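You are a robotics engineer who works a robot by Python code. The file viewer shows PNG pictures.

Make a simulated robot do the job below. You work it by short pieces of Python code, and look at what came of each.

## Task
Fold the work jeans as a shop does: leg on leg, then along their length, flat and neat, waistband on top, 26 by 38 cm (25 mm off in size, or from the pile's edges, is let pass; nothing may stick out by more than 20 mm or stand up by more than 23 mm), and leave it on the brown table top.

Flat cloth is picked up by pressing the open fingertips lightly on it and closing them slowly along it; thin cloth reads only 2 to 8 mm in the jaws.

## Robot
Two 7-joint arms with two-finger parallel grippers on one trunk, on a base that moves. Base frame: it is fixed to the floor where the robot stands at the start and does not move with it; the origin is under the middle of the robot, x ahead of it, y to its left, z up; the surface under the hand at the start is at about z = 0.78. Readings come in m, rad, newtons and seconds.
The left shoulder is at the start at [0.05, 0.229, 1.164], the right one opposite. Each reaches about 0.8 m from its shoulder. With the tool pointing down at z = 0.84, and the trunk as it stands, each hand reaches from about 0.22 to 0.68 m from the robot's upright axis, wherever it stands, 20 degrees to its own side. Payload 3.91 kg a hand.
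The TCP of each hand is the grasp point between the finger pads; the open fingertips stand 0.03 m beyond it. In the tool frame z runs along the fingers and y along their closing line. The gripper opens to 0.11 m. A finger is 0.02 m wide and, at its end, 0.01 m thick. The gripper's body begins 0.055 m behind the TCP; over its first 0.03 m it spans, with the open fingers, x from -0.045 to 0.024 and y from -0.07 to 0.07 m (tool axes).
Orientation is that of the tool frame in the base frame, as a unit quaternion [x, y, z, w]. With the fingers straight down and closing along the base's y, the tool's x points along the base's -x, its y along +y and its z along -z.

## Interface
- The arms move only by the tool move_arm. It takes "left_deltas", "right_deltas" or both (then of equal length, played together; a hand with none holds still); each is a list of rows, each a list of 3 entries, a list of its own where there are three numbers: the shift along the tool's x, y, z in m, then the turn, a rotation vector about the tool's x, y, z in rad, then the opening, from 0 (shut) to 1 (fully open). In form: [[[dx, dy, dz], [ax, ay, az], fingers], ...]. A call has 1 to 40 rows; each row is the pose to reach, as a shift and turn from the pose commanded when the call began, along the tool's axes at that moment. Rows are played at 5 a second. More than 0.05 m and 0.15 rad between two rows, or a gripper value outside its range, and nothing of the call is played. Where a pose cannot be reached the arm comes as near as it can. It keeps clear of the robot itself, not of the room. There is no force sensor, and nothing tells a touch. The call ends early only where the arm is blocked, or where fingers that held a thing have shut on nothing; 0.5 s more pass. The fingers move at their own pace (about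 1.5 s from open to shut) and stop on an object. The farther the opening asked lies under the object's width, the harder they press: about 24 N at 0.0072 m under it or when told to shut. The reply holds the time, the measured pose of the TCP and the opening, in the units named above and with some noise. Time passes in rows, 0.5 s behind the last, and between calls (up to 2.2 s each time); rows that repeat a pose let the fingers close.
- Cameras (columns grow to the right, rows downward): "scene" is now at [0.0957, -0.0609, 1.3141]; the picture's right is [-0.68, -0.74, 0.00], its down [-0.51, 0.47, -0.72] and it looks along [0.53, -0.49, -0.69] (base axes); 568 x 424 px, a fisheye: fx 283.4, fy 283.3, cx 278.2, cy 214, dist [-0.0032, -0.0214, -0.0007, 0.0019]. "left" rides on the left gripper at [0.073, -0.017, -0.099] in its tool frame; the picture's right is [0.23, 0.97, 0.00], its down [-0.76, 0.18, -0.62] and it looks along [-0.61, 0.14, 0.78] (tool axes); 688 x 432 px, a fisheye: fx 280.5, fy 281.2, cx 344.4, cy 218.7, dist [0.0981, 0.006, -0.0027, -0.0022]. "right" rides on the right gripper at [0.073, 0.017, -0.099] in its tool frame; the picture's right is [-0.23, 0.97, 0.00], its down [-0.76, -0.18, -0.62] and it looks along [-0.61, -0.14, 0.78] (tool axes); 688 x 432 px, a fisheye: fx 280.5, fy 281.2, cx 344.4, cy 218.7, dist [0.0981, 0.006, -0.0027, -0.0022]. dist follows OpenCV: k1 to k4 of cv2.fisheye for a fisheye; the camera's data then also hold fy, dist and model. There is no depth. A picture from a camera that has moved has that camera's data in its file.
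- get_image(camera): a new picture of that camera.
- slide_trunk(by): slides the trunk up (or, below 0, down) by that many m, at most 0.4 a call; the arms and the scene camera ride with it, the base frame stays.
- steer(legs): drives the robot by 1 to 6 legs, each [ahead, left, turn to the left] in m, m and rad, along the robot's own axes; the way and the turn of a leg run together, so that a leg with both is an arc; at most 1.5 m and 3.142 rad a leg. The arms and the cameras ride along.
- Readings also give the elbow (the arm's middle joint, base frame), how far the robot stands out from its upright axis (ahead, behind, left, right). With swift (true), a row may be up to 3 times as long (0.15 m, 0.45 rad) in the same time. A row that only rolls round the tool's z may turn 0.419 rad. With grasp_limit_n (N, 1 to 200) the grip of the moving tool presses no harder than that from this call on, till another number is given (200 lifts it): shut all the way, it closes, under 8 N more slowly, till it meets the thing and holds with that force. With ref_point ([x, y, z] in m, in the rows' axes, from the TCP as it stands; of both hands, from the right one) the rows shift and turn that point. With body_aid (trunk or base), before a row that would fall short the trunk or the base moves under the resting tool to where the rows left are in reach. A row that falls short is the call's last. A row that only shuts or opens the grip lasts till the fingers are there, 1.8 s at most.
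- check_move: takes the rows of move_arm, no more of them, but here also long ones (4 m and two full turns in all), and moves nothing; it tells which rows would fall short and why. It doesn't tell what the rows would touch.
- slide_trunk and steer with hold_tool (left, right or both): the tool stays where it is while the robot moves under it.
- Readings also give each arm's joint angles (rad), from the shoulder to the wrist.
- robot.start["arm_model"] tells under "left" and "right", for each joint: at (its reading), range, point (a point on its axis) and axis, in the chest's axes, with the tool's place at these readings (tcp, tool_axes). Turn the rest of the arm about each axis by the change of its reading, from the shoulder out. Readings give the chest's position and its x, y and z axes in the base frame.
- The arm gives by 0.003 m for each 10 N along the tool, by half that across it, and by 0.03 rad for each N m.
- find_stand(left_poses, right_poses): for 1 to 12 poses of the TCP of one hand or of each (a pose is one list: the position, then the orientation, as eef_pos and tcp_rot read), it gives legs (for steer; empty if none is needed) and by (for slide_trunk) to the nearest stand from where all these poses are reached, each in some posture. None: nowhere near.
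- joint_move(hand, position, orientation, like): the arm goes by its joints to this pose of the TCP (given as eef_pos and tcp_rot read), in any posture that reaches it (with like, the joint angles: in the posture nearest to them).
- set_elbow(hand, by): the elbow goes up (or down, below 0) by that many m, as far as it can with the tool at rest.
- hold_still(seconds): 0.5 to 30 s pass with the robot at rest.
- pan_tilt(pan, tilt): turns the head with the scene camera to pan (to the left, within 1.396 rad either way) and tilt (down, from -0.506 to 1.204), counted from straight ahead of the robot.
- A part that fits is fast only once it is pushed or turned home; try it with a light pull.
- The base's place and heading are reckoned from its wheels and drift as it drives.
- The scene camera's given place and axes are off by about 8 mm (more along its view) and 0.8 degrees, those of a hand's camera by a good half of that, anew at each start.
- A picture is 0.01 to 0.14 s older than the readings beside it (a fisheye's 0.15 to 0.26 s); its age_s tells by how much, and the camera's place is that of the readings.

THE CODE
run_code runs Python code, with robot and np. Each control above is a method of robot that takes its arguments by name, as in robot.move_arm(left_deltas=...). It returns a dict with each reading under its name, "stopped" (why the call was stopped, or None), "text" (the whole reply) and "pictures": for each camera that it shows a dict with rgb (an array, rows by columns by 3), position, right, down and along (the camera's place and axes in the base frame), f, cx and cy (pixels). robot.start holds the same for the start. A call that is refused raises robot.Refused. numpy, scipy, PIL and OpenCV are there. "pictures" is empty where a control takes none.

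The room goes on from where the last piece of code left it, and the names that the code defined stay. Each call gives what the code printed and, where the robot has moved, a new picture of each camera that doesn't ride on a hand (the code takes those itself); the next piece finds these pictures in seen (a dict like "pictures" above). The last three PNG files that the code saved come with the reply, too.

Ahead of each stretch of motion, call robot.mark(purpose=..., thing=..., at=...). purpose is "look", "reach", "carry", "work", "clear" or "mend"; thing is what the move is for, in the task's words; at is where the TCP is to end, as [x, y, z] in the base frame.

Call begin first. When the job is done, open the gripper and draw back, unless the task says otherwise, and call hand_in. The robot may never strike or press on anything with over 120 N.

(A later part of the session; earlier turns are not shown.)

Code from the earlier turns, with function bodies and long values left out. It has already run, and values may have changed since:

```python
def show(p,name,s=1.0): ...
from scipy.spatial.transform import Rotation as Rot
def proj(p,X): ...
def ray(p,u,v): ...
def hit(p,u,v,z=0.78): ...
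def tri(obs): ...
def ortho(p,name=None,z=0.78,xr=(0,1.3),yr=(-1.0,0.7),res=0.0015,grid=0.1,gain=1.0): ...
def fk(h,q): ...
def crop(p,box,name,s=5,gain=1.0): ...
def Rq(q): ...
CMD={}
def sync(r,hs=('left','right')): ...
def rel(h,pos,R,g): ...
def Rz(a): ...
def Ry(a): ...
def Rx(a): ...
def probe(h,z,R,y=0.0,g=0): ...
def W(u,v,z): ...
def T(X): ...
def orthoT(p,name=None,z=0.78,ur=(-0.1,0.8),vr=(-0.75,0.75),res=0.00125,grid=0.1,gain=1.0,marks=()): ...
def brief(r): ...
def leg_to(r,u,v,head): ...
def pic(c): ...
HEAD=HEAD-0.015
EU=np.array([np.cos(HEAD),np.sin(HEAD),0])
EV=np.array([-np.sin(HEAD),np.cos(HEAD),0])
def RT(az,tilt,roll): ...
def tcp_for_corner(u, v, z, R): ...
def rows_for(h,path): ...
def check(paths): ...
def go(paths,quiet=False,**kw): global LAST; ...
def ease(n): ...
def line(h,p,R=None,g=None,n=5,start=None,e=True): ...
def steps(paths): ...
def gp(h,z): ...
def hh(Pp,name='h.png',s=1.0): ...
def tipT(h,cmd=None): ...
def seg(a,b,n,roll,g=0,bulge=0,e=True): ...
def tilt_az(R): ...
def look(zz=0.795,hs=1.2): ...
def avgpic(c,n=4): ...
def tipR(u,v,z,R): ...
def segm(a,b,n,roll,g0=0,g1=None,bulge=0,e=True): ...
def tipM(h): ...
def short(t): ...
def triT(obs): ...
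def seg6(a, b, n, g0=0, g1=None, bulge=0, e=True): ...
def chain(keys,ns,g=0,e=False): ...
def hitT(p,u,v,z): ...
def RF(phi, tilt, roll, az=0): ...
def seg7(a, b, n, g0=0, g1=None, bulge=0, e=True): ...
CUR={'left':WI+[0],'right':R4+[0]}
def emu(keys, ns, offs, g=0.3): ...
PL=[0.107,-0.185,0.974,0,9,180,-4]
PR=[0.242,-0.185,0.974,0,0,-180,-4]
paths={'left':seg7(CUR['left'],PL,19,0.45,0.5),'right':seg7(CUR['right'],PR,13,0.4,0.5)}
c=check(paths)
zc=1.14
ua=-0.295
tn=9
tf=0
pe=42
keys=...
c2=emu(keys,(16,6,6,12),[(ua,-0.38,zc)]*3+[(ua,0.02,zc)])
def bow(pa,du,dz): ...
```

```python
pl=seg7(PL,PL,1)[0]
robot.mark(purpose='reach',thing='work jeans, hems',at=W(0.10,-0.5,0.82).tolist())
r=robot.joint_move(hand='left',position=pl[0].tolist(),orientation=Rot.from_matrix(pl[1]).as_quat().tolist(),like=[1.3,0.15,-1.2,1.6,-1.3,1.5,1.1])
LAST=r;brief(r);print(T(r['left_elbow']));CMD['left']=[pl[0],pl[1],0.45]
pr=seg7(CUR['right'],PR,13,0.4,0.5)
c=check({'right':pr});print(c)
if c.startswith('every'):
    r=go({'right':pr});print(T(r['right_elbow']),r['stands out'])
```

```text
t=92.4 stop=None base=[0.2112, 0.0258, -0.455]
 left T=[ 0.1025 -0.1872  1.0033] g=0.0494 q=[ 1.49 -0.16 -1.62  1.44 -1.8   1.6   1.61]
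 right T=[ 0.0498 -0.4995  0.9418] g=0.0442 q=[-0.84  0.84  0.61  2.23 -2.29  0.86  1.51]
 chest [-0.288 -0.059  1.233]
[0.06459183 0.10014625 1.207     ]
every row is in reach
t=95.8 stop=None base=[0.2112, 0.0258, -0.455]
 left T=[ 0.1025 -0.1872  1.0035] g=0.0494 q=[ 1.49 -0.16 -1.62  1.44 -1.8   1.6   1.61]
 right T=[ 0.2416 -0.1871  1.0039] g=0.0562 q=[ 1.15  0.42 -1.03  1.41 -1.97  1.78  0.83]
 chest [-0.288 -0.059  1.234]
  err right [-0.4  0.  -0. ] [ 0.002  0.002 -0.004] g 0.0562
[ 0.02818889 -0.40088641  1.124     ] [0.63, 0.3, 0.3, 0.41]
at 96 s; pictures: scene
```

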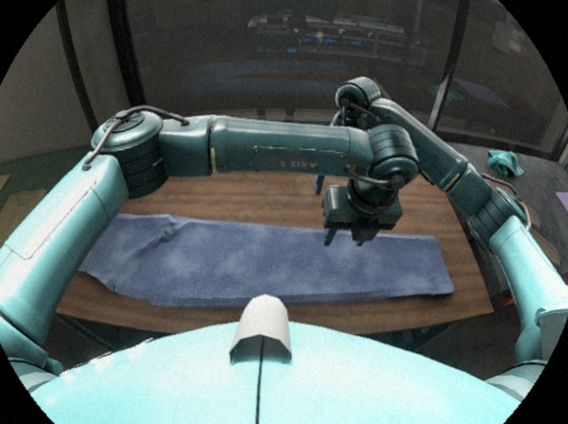

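```python
robot.mark(purpose='reach',thing='work jeans, hems',at=W(0.10,-0.5,0.91).tolist())
lg=leg_to(LAST,-0.295,-0.38,HEAD);print(lg)
r=robot.steer(legs=[lg]);LAST=r;brief(r);print(r['text'][-120:])
r=robot.slide_trunk(by=-0.094);LAST=r;brief(r);sync(r)
P24={c:avgpic(c,3) for c in ('scene','left','right')};hh(P24,s=1.3)
orthoT(P24['left'],'b.png',z=0.787,ur=(-0.03,0.32),vr=(-0.68,-0.3),res=0.0005,grid=0.05,gain=1.15)
orthoT(P24['right'],'c.png',z=0.787,ur=(-0.03,0.36),vr=(-0.68,-0.3),res=0.0005,grid=0.05,gain=1.15);
```

```text
[-0.004844259481659433, -0.323588055438368, 0.007320559127805215]
t=99.4 stop=None base=[0.0654, -0.2687, -0.451]
 left T=[ 0.098  -0.5138  1.0037] g=0.0494 q=[ 1.49 -0.16 -1.62  1.44 -1.8   1.6   1.61]
 right T=[ 0.2371 -0.5141  1.0038] g=0.0562 q=[ 1.15  0.42 -1.03  1.41 -1.97  1.78  0.83]
 chest [-0.293 -0.385  1.233]
1.2334]
chest axes: [[0.8985, -0.439, 0.0], [0.439, 0.8985, -0.0005], [0.0002, 0.0004, 1.0]]
head pan, tilt: [0.0, 0.85]
t=101.1 stop=None base=[0.0653, -0.2689, -0.451]
 left T=[ 0.0977 -0.5144  0.9101] g=0.0494 q=[ 1.49 -0.16 -1.62  1.45 -1.8   1.6   1.61]
 right T=[ 0.2368 -0.5144  0.9106] g=0.0562 q=[ 1.15  0.42 -1.03  1.41 -1.97  1.78  0.83]
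 chest [-0.293 -0.386  1.139]
at 101 s; pictures: scene, h.png, b.png, c.png
```

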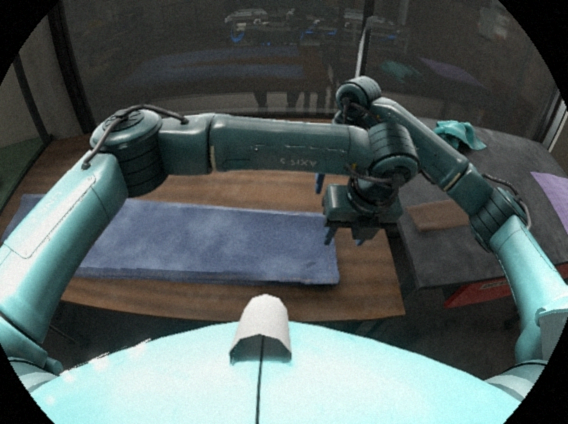

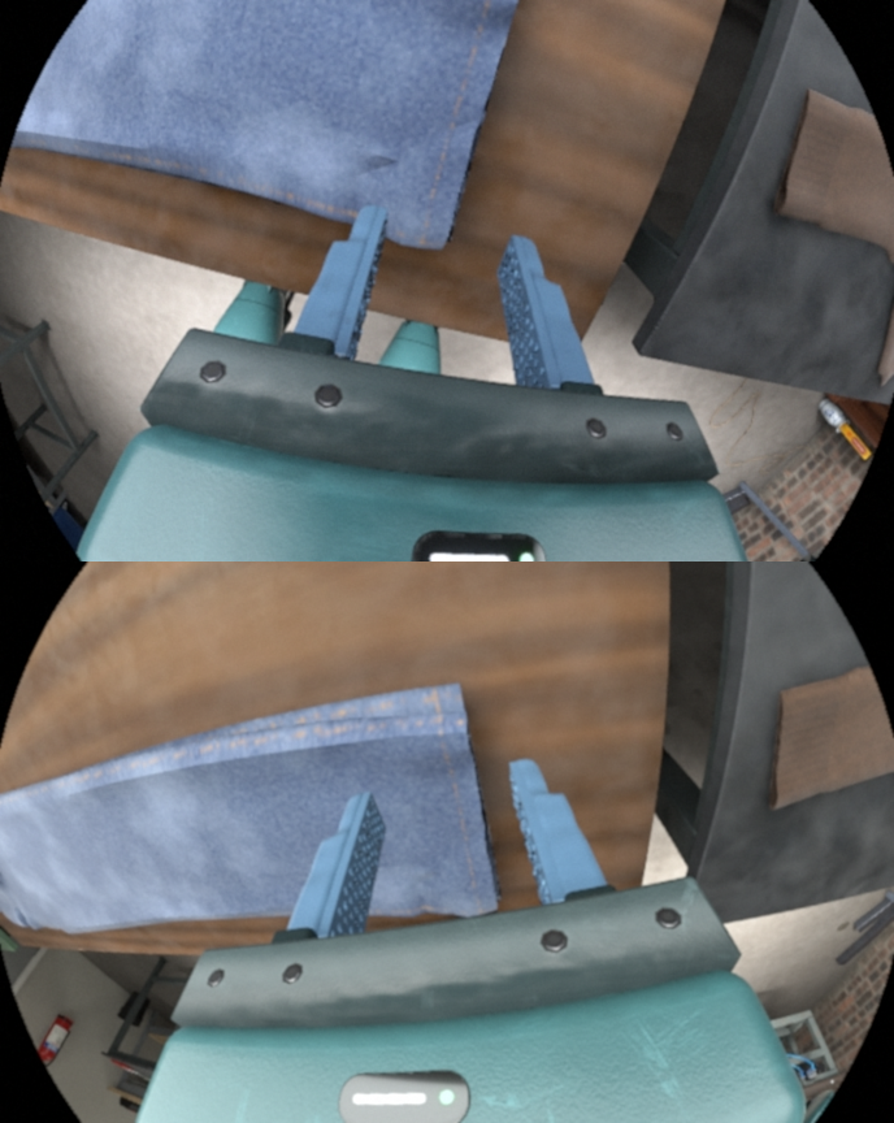

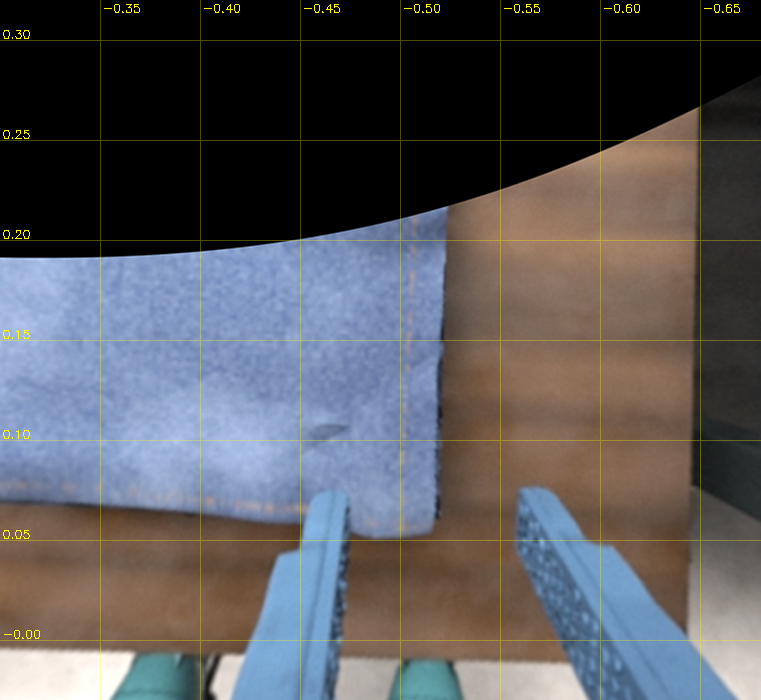

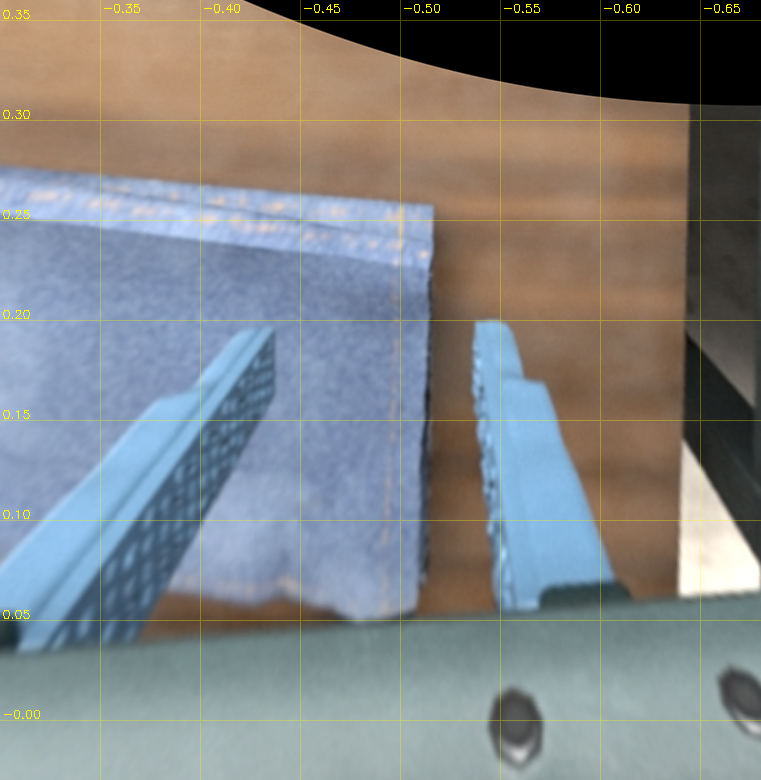

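```python
def cur7(h,key):
    t=tipM(h);return list(t)+list(key[3:])
CUR={'left':cur7('left',PL),'right':cur7('right',PR)}
HG={'left':[0.092,-0.5055,0.789,0,8,180,-4],'right':[0.222,-0.4995,0.792,0,-1,-180,-4]}
paths={h:seg7(CUR[h],HG[h],7,CMD[h][2],0.5) for h in HG}
c=check(paths);print(c)
def dlook(name='h.png',s=1.5):
    Pp={c:avgpic(c,2) for c in ('left','right')};hh(Pp,name,s);return Pp
if c.startswith('every'):
    robot.mark(purpose='reach',thing='work jeans, hems',at=paths['left'][-1][0].tolist())
    r=go(paths);P25=dlook()
```

```text
every row is in reach
t=103.4 stop=None base=[0.0653, -0.269, -0.451]
 left T=[ 0.0884 -0.507   0.818 ] g=0.0554 q=[ 1.34 -0.15 -1.76  1.41 -1.92  1.46  1.62]
 right T=[ 0.2223 -0.5018  0.821 ] g=0.0562 q=[ 1.02  0.4  -1.11  1.37 -2.05  1.62  0.82]
 chest [-0.293 -0.386  1.139]
  err left [ 0.5  0.6 -0.6] [-0.001 -0.001 -0.003] g 0.0554
  err right [-0.2 -0.2 -0.9] [0.001 0.003 0.001] g 0.0562
at 103 s; pictures: scene, h.png
```

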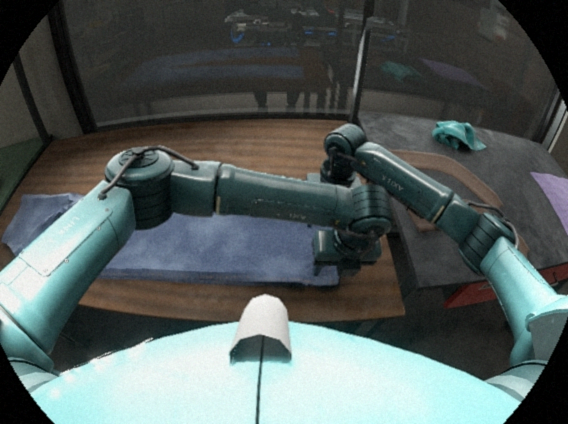

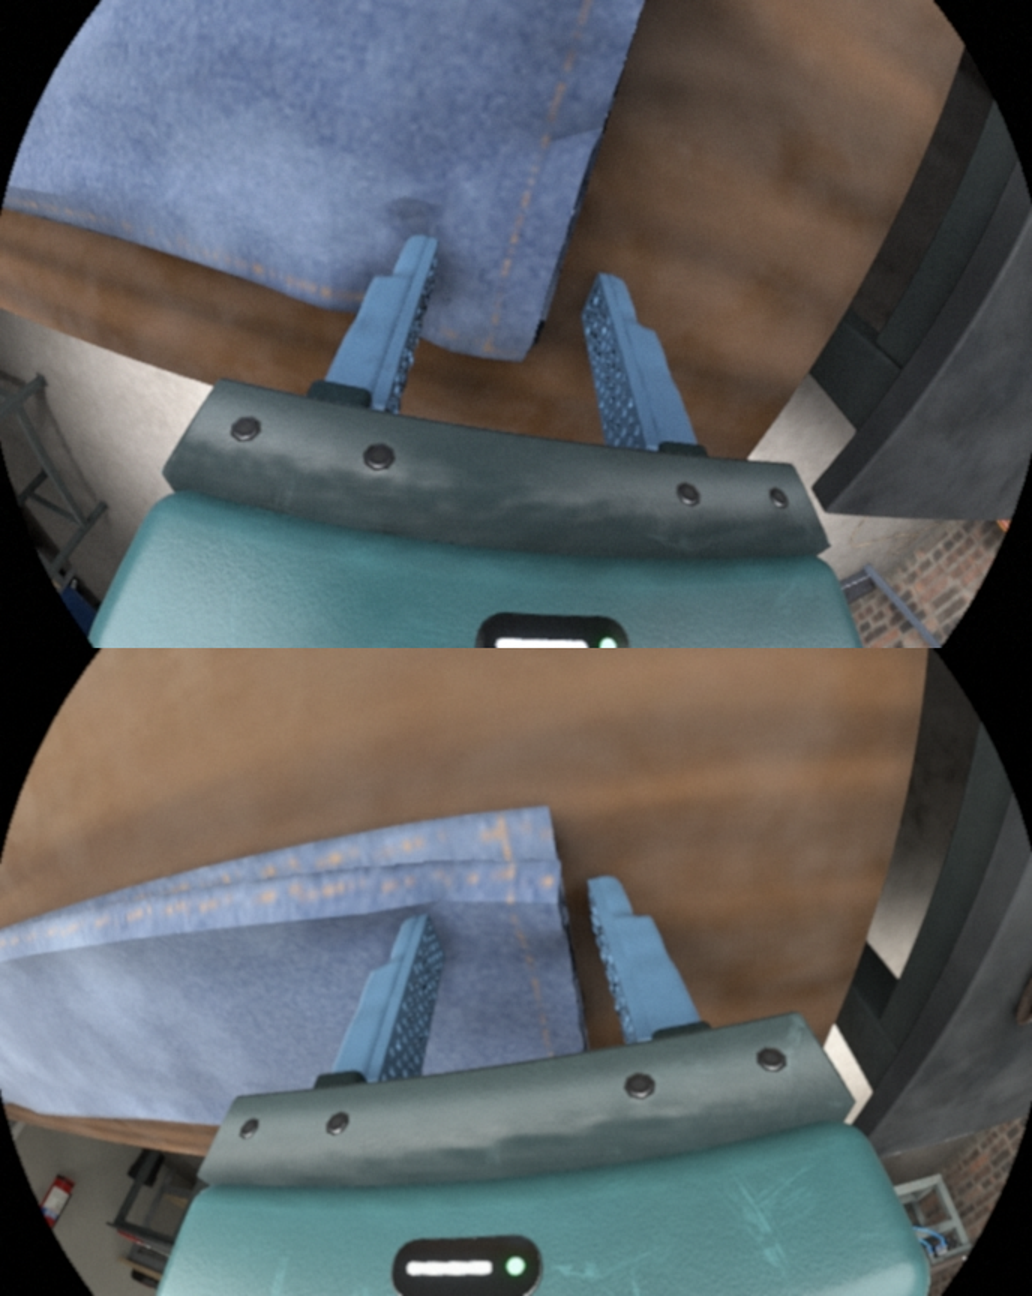

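```python
def zerr(h): return (LAST[h+'_eef_pos'][2]-CMD[h][0][2])*1e3
def press(K,g,first=0.004,step=0.002,want=1.2,maxn=6):
    for i in range(maxn):
        todo=[h for h in K if zerr(h)<want]
        if not todo: break
        paths={}
        for h in todo:
            K[h][2]-=first if i==0 else step
            paths[h]=seg7(K[h],K[h],1,g)
        go(paths,quiet=True)
    print({h:(round(K[h][2],4),round(zerr(h),1)) for h in K})
press(HG,0.5)
P26=dlook()
```

```text
err left [-0.   0.8 -0.2] [-0.    -0.003 -0.001] g 0.0554
  err right [-0.2 -0.3  0.1] [0.004 0.001 0.001] g 0.0562
  err left [-0.4  0.5  0.4] [ 0.002 -0.002 -0.001] g 0.0554
  err right [ 0.2 -0.4  1.6] [ 0.006 -0.     0.001] g 0.0562
  err left [-0.5  0.4  2.2] [-0.    -0.003 -0.001] g 0.0552
{'left': (0.781, np.float64(2.2)), 'right': (0.786, np.float64(1.6))}
at 105 s; pictures: scene, h.png
```

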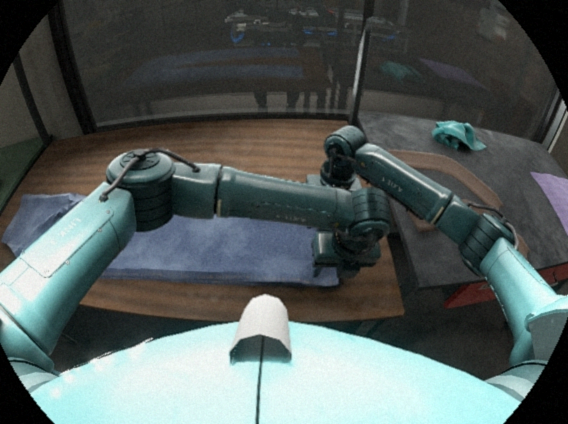

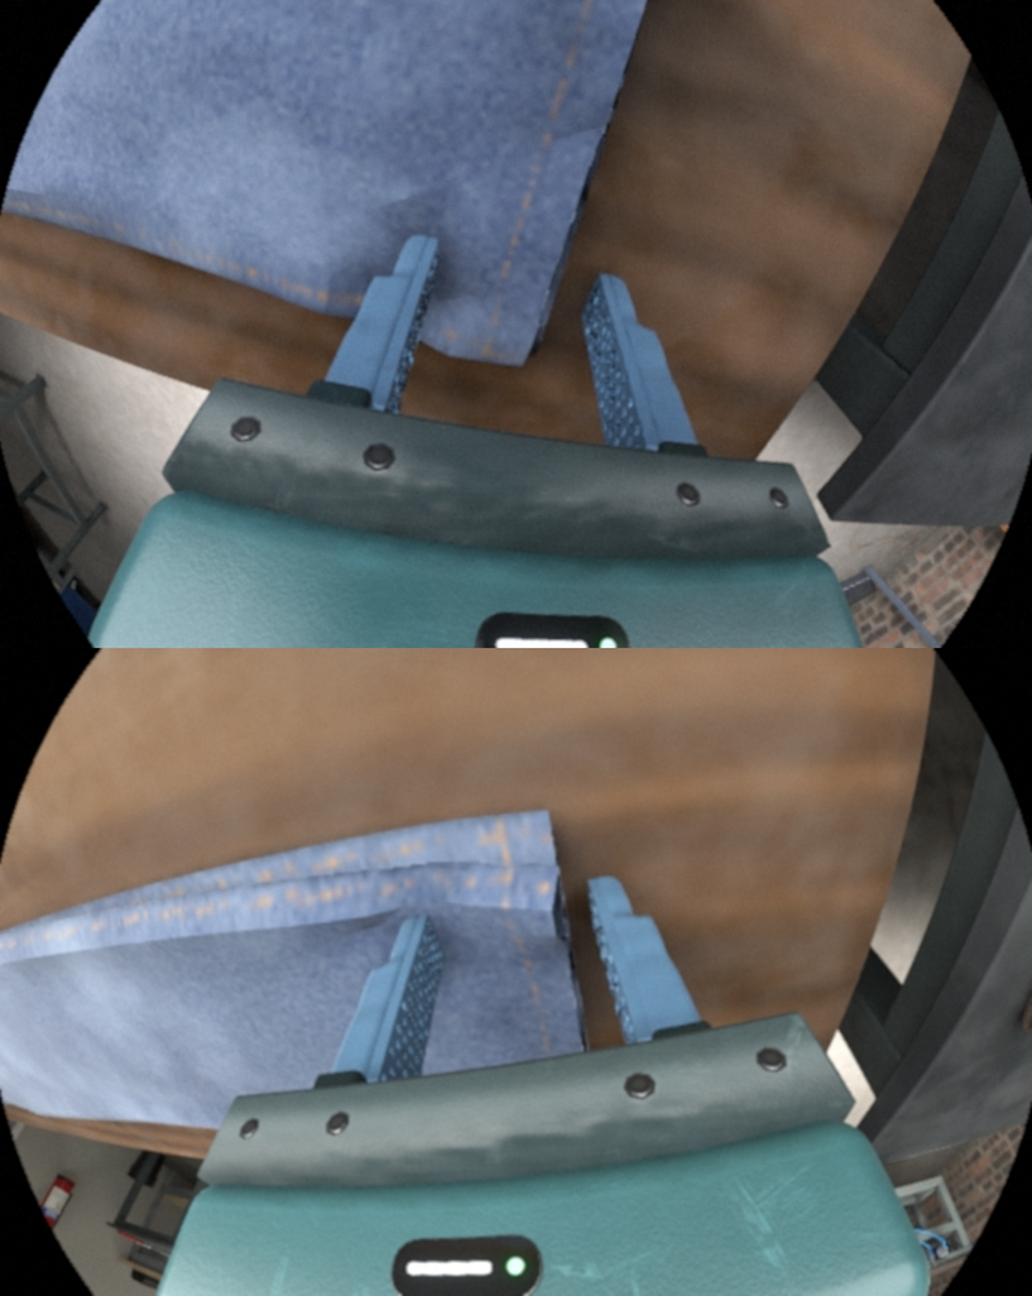

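```python
def upinch(key,sgn,gap0,dh=0.0043,n=10,gend=0.011,cap=14):
    # sgn=+1: the pinning finger is on the +v side. Returns path and final key.
    u,v,z,az,tl,ro,ph=key;R=RF(ph,tl,ro,az);y=R[:,1]*np.sign(R[:,1]@EV)*sgn
    Q=W(u,v,z)+y*gap0/2;out=[]
    for gap in list(np.linspace(gap0,0,n+1)[1:])+[0,0]:
        ge=max(gap,gend);p2=-sgn*min(cap,max(abs(ph),np.rad2deg(np.arcsin(dh/(ge+0.007)))))
        R=RF(p2,tl,ro,az);y=R[:,1]*np.sign(R[:,1]@EV)*sgn;m=Q-y*ge/2
        out.append((m-0.03*R[:,2],R,gap/0.11))
    return out,list(T(m))+[az,tl,ro,p2]
paths={};HK={}
for h in HG: paths[h],HK[h]=upinch(HG[h],1,0.0555)
steps(paths);c=check(paths);print(c,HK)
if c.startswith('every'):
    r=go(paths);P27=dlook()
```

```text
left 12 0.0026 0.057
right 12 0.0026 0.057
every row is in reach {'left': [np.float64(0.09200000000000004), np.float64(-0.4831583556027706), np.float64(0.7816218532575107), 0, 8, 180, np.float64(-13.820970972101104)], 'right': [np.float64(0.222), np.float64(-0.4771583556027706), np.float64(0.7866218532575107), 0, -1, -180, np.float64(-13.820970972101104)]}
t=112.6 stop=None base=[0.0653, -0.269, -0.451]
 left T=[ 0.0879 -0.4906  0.8128] g=0.0077 q=[ 1.35 -0.21 -1.81  1.33 -1.88  1.58  1.6 ]
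 right T=[ 0.2218 -0.4853  0.8176] g=0.0109 q=[ 0.96  0.42 -1.04  1.38 -1.98  1.52  0.78]
 chest [-0.294 -0.386  1.139]
  err left [ 0.1 -0.3  2.3] [-0.005 -0.003  0.001] g 0.0077
  err right [-0.7 -1.   1.9] [-0.004 -0.002 -0.002] g 0.0109
at 113 s; pictures: scene, h.png
```

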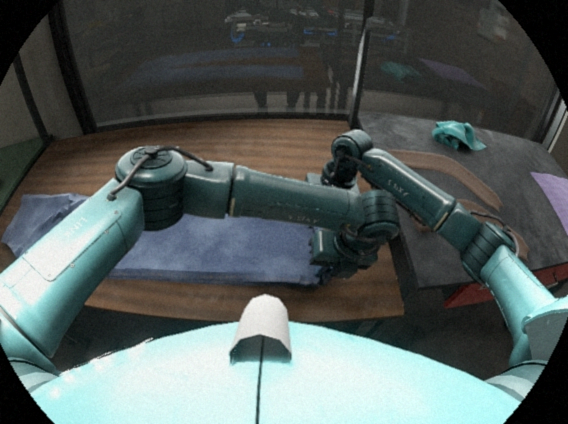

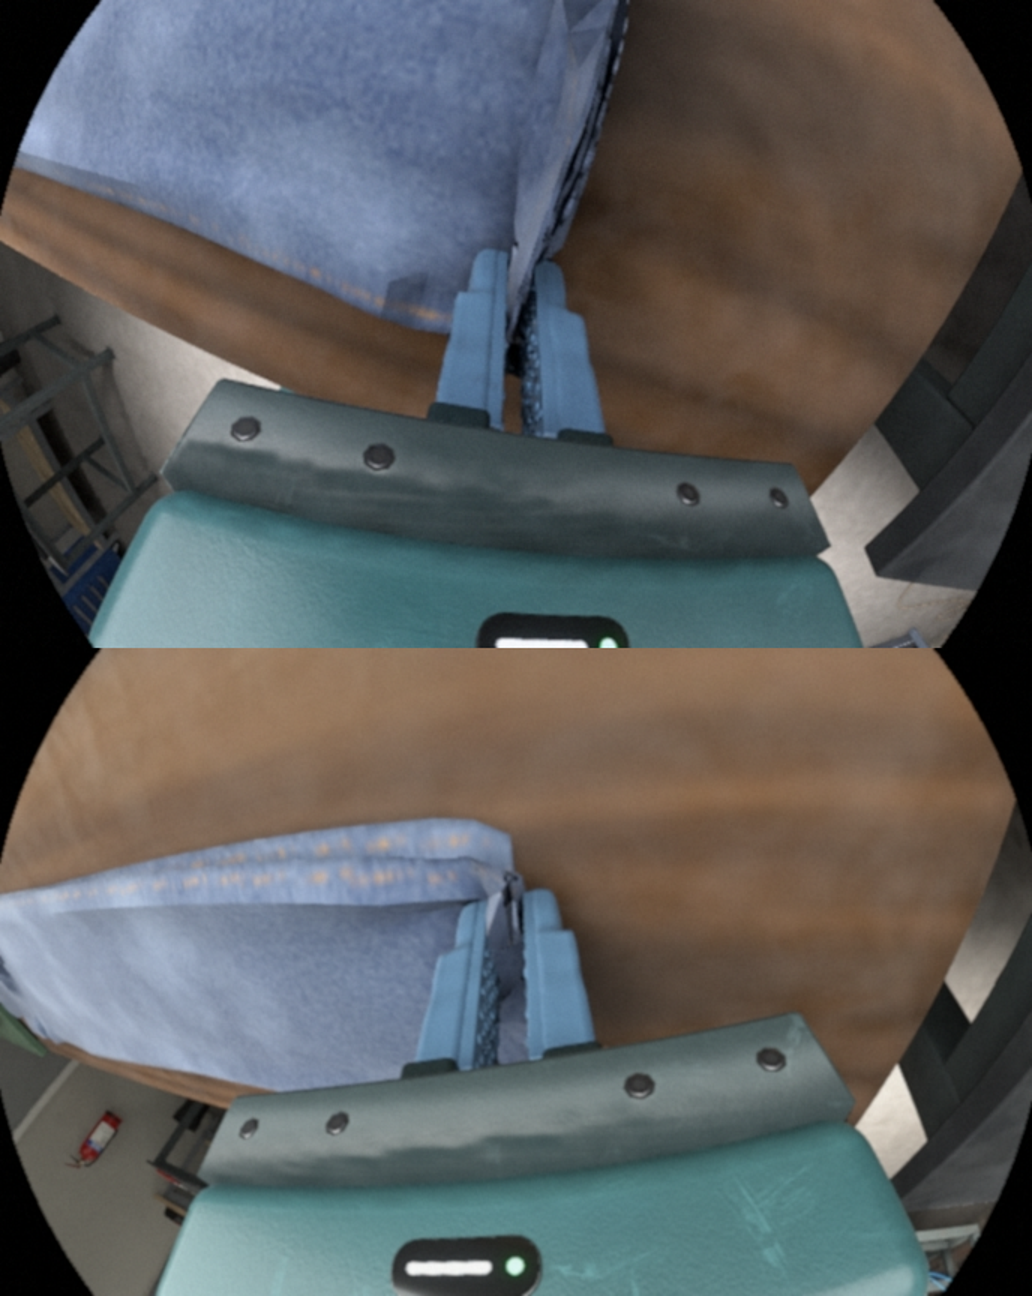

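```python
HL={h:[HK[h][0]+0.002,HK[h][1]+0.085,0.895,0,HK[h][4],HK[h][5],-2] for h in HK}
paths={h:seg7(HK[h],HL[h],9,0,bulge=0.008) for h in HK}
steps(paths);c=check(paths);print(c)
if c.startswith('every'):
    robot.mark(purpose='work',thing='work jeans, hems',at=paths['left'][-1][0].tolist())
    r=go(paths);P28=dlook();show(avgpic('scene',2),'s.png',2)
```

```text
left 9 0.0208 0.029
right 9 0.0202 0.029
every row is in reach
t=114.8 stop=None base=[0.0653, -0.269, -0.451]
 left T=[ 0.0897 -0.3987  0.9242] g=0.0064 q=[ 1.52  0.24 -1.61  1.87 -1.77  1.59  1.64]
 right T=[ 0.2243 -0.3932  0.9241] g=0.0106 q=[ 1.24  0.11 -1.12  1.24 -2.    1.81  1.  ]
 chest [-0.293 -0.386  1.139]
  err left [-0.1  0.5 -0.5] [ 0.006 -0.001 -0.003] g 0.0064
  err right [-0.2 -0.  -0.9] [-0.001  0.003 -0.002] g 0.0106
at 115 s; pictures: scene, h.png, s.png
```

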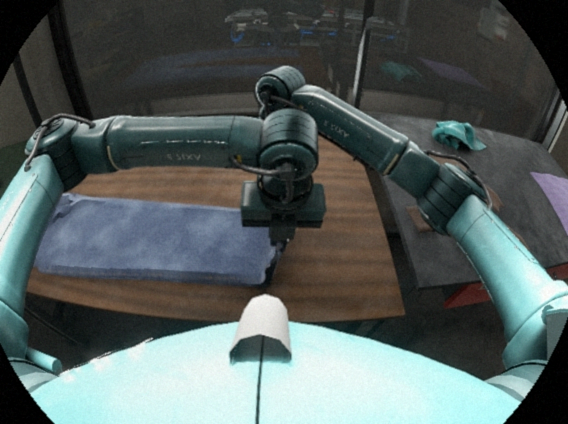

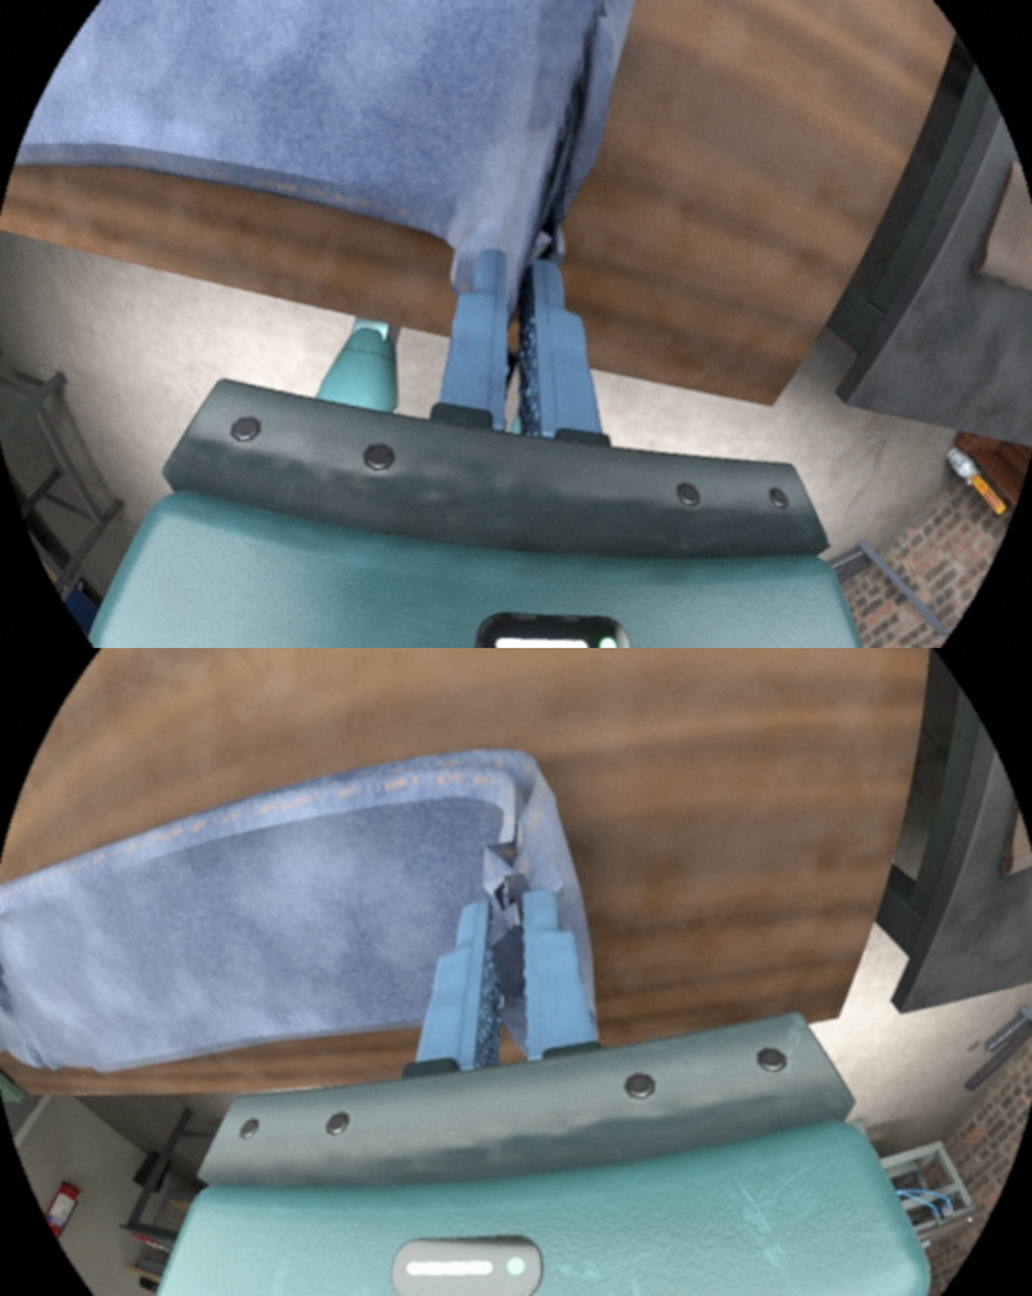

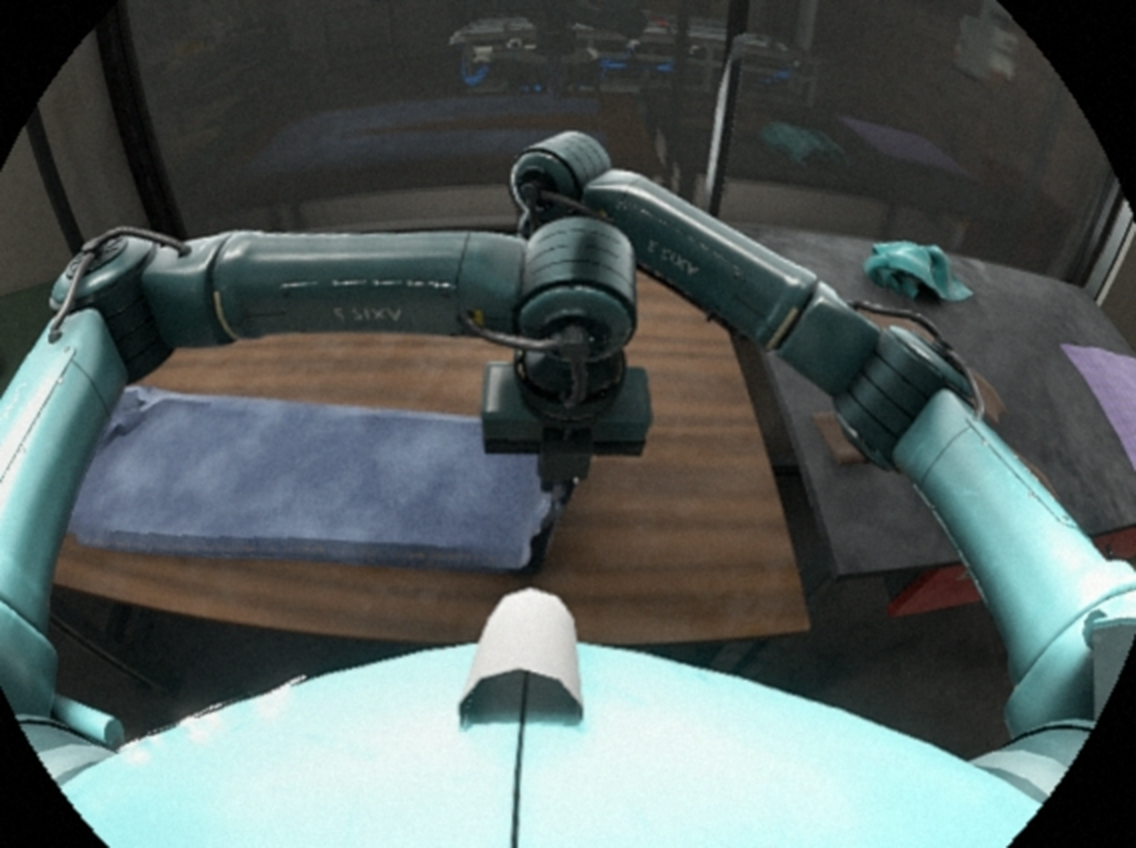

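```python
CUR=dict(HL);cb=T(LAST['chest position'])
for v1 in (-0.09,-0.06,-0.03):
  for pe in (25,32,40):
    keys={h:[[HL[h][0]+0.005,-0.045+(0.006 if h=='right' else 0),0.815,0,HL[h][4],HL[h][5],pe]] for h in HL}
    print(v1,pe,short(emu(keys,(10,),[(cb[0],v1,cb[2])],g=0)))
```

```text
-0.09 25 right : row 9, 10 (row 9: joint 2 at its end (1 is at the shoulder)
-0.09 32 right : row 8, 9, 10 (row 8: joint 2 at its end (1 is at the shoulder)
-0.09 40 right : row 7, 8, 9, 10 (row 7: joint 2 at its end (1 is at the shoulder)
-0.06 25 every row is in reach
-0.06 32 right : row 10 (row 10: joint 2 at its end (1 is at the shoulder)
-0.06 40 right : row 8, 9, 10 (row 8: joint 2 at its end (1 is at the shoulder)
-0.03 25 every row is in reach
-0.03 32 every row is in reach
-0.03 40 right : row 10 (row 10: joint 2 at its end (1 is at the shoulder)
at 115 s; pictures: scene
```

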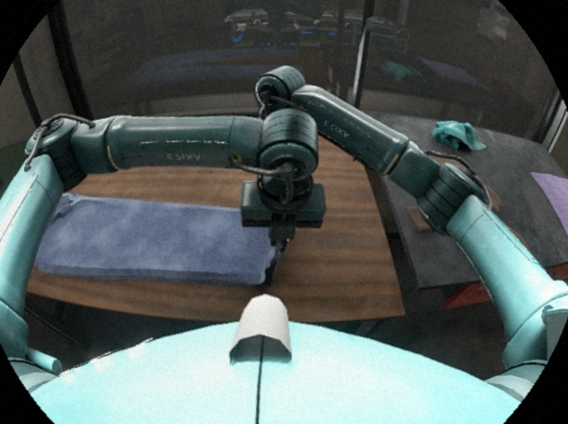

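```python
robot.mark(purpose='work',thing='work jeans, hems',at=W(0.097,-0.125,0.925).tolist())
lg=leg_to(LAST,cb[0]+0.003,cb[1]+0.27,HEAD);print(lg)
r=robot.steer(legs=[lg]);LAST=r;brief(r)
r=robot.steer(legs=[[0,0.11,0]],hold_tool='both');LAST=r;brief(r);print(r['text'][-100:])
sync(r);CMD['left'][2]=CMD['right'][2]=0
P29=dlook();P29['scene']=avgpic('scene',2);show(P29['scene'],'s.png',2)
orthoT(P29['scene'],'a.png',z=0.79,gain=1.6,ur=(-0.05,0.5),vr=(-0.65,0.65),res=0.001);
```

```text
[0.0025485225277581784, 0.2697811487381542, 0.0033205591278052116]
t=117.9 stop=None base=[0.1811, -0.0344, -0.449]
 left T=[ 0.0929 -0.1348  0.9238] g=0.0064 q=[ 1.52  0.24 -1.6   1.88 -1.78  1.58  1.64]
 right T=[ 0.2275 -0.1288  0.9238] g=0.0106 q=[ 1.24  0.11 -1.12  1.24 -2.    1.81  1.  ]
 chest [-0.289 -0.126  1.139]
t=120.8 stop=None base=[0.2296, 0.0614, -0.443]
 left T=[ 0.0937 -0.1346  0.9233] g=0.0064 q=[ 1.51 -0.11 -1.6   1.52 -1.77  1.59  1.64]
 right T=[ 0.2279 -0.1287  0.9234] g=0.0106 q=[ 1.19  0.41 -1.07  1.45 -1.93  1.83  0.9 ]
 chest [-0.289 -0.015  1.139]
18, -0.4323, -0.0001], [0.4323, 0.9018, -0.0003], [0.0002, 0.0003, 1.0]]
head pan, tilt: [0.0, 0.85]
at 121 s; pictures: scene, h.png, s.png, a.png
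```

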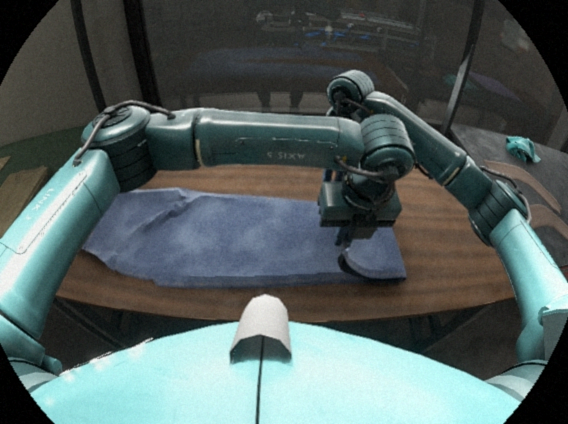

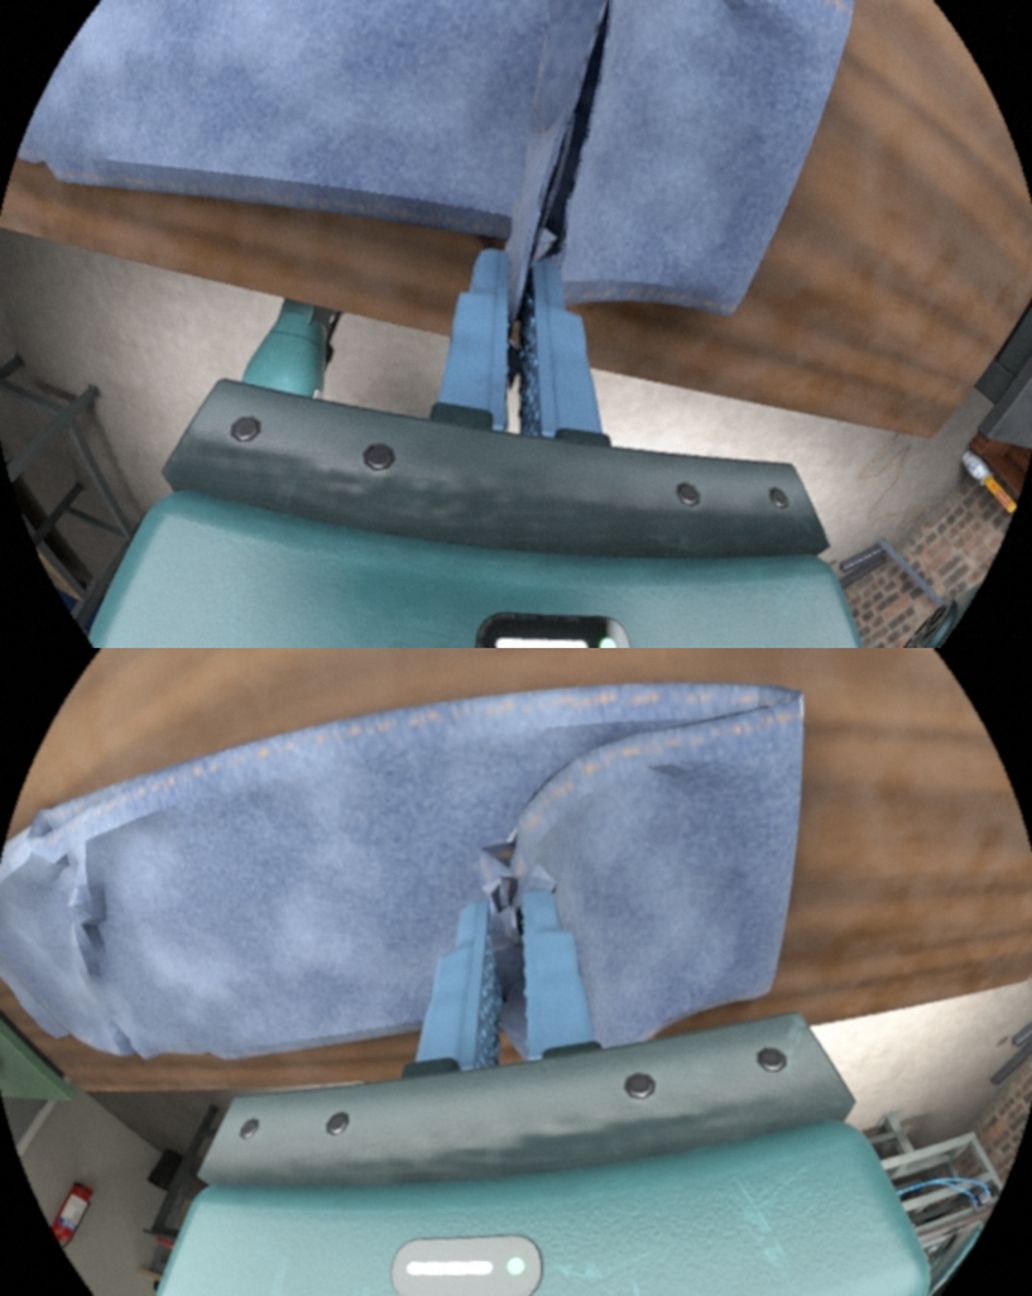

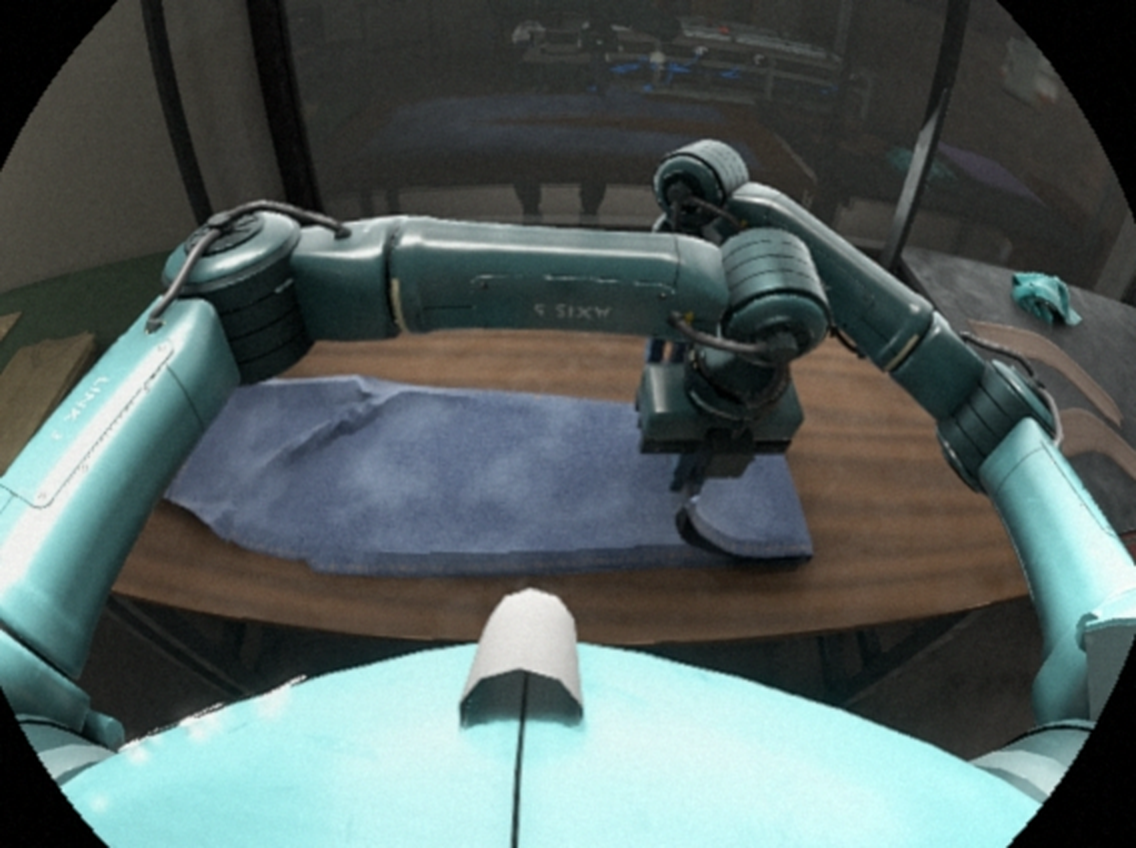

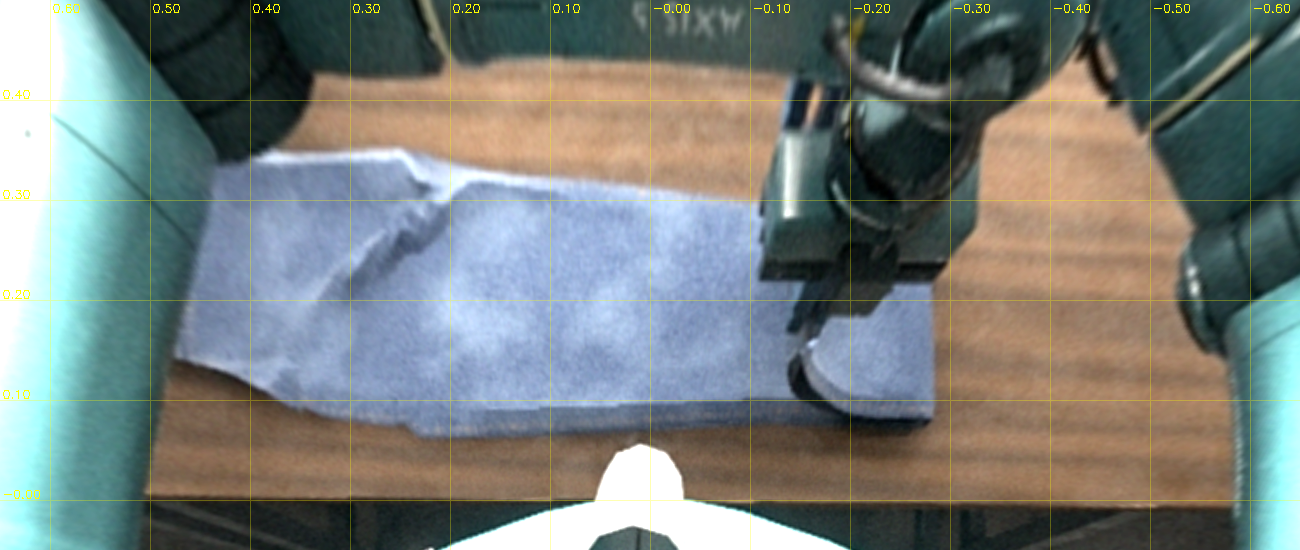

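```python
orthoT(P29['left'],'b.png',z=0.80,ur=(-0.03,0.30),vr=(-0.4,0.3),res=0.0006,grid=0.05,gain=1.15)
orthoT(P29['right'],'c.png',z=0.80,ur=(-0.03,0.36),vr=(-0.4,0.3),res=0.0006,grid=0.05,gain=1.15);
```

```text
at 121 s; pictures: b.png, c.png
```

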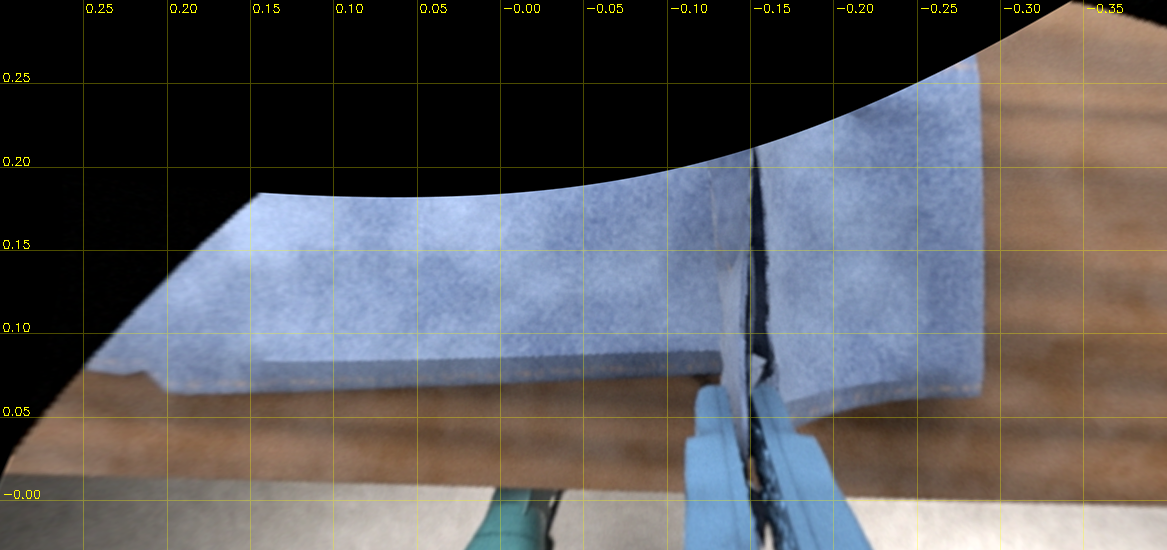

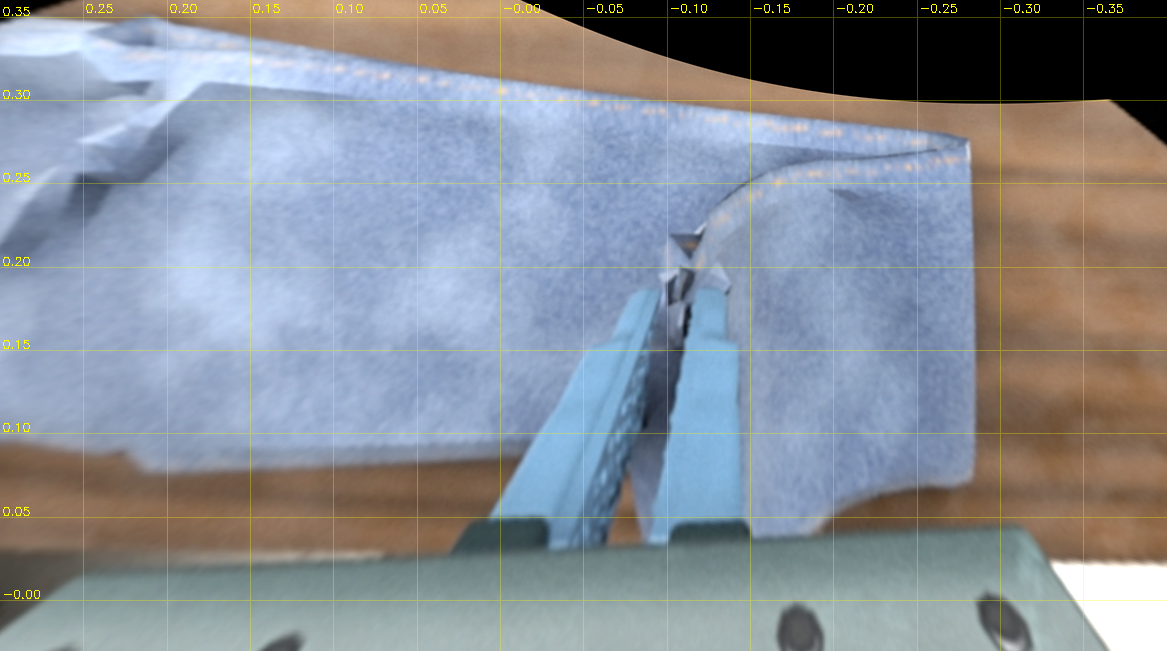

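```python
CUR={h:list(tipM(h))+[0,HL[h][4],HL[h][5],-2] for h in HL};print(CUR)
HE={'left':[0.105,-0.046,0.813,0,8,180,40],'right':[0.238,-0.042,0.817,0,-1,-180,40]}
paths={h:seg7(CUR[h],HE[h],10,0,bulge=0.01) for h in HE}
steps(paths);c=check(paths);print(c)
if c.startswith('every'):
    robot.mark(purpose='work',thing='work jeans, hems',at=paths['left'][-1][0].tolist())
    r=go(paths);P30=dlook();P30['scene']=avgpic('scene',2);show(P30['scene'],'s.png',2)
    orthoT(P30['scene'],'a.png',z=0.80,gain=1.6,ur=(-0.05,0.5),vr=(-0.65,0.65),res=0.001);
```

```text
{'left': [np.float64(0.09785849872183501), np.float64(-0.13357338306819821), np.float64(0.8936111388923615), 0, 8, 180, -2], 'right': [np.float64(0.22729706294967653), np.float64(-0.127632773083149), np.float64(0.893425514032718), 0, -1, -180, -2]}
left 10 0.0179 0.091
right 10 0.0174 0.091
right hand would fall short: row 10 (row 10: joint 2 at its end (1 is at the shoulder); short by 0.003 m and 0.017 rad; the last pose is in reach with the trunk moved by -0.2 m; with body_aid the robot looks for a place from which the rows are in reach)
at 121 s; pictures: scene
```

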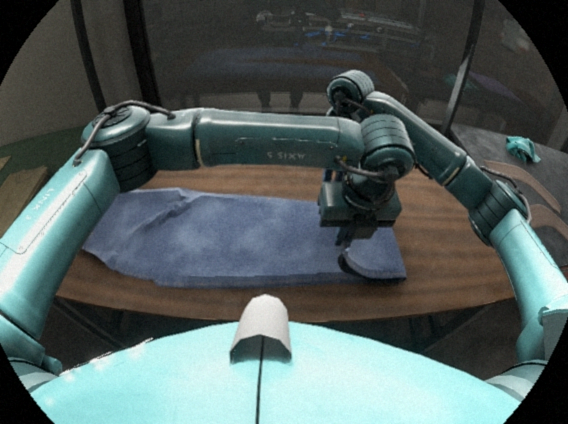

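```python
HE={'left':[0.105,-0.046,0.813,0,10,180,36],'right':[0.238,-0.042,0.817,0,2,-180,34]}
paths={h:seg7(CUR[h],HE[h],10,0,bulge=0.01) for h in HE}
steps(paths);c=check(paths);print(c)
if c.startswith('every'):
    robot.mark(purpose='work',thing='work jeans, hems',at=paths['left'][-1][0].tolist())
    r=go(paths);P30=dlook();P30['scene']=avgpic('scene',2);show(P30['scene'],'s.png',2)
    orthoT(P30['scene'],'a.png',z=0.80,gain=1.6,ur=(-0.05,0.5),vr=(-0.65,0.65),res=0.001);
```

```text
left 10 0.0176 0.082
right 10 0.017 0.078
every row is in reach
t=123.4 stop=None base=[0.2296, 0.0614, -0.443]
 left T=[ 0.1002 -0.0292  0.8368] g=0.0066 q=[ 1.13  0.6  -1.59  1.98 -2.12  0.84  1.5 ]
 right T=[ 0.2372 -0.0261  0.8416] g=0.0106 q=[ 1.31 -0.25 -1.66  0.68 -2.08  1.83  0.94]
 chest [-0.289 -0.016  1.14 ]
  err left [ 0.4 -0.6 -0.1] [ 0.001  0.002 -0.004] g 0.0066
  err right [ 0.3 -0.8 -0.3] [-0.002 -0.002  0.001] g 0.0106
at 123 s; pictures: scene, h.png, s.png, a.png
```

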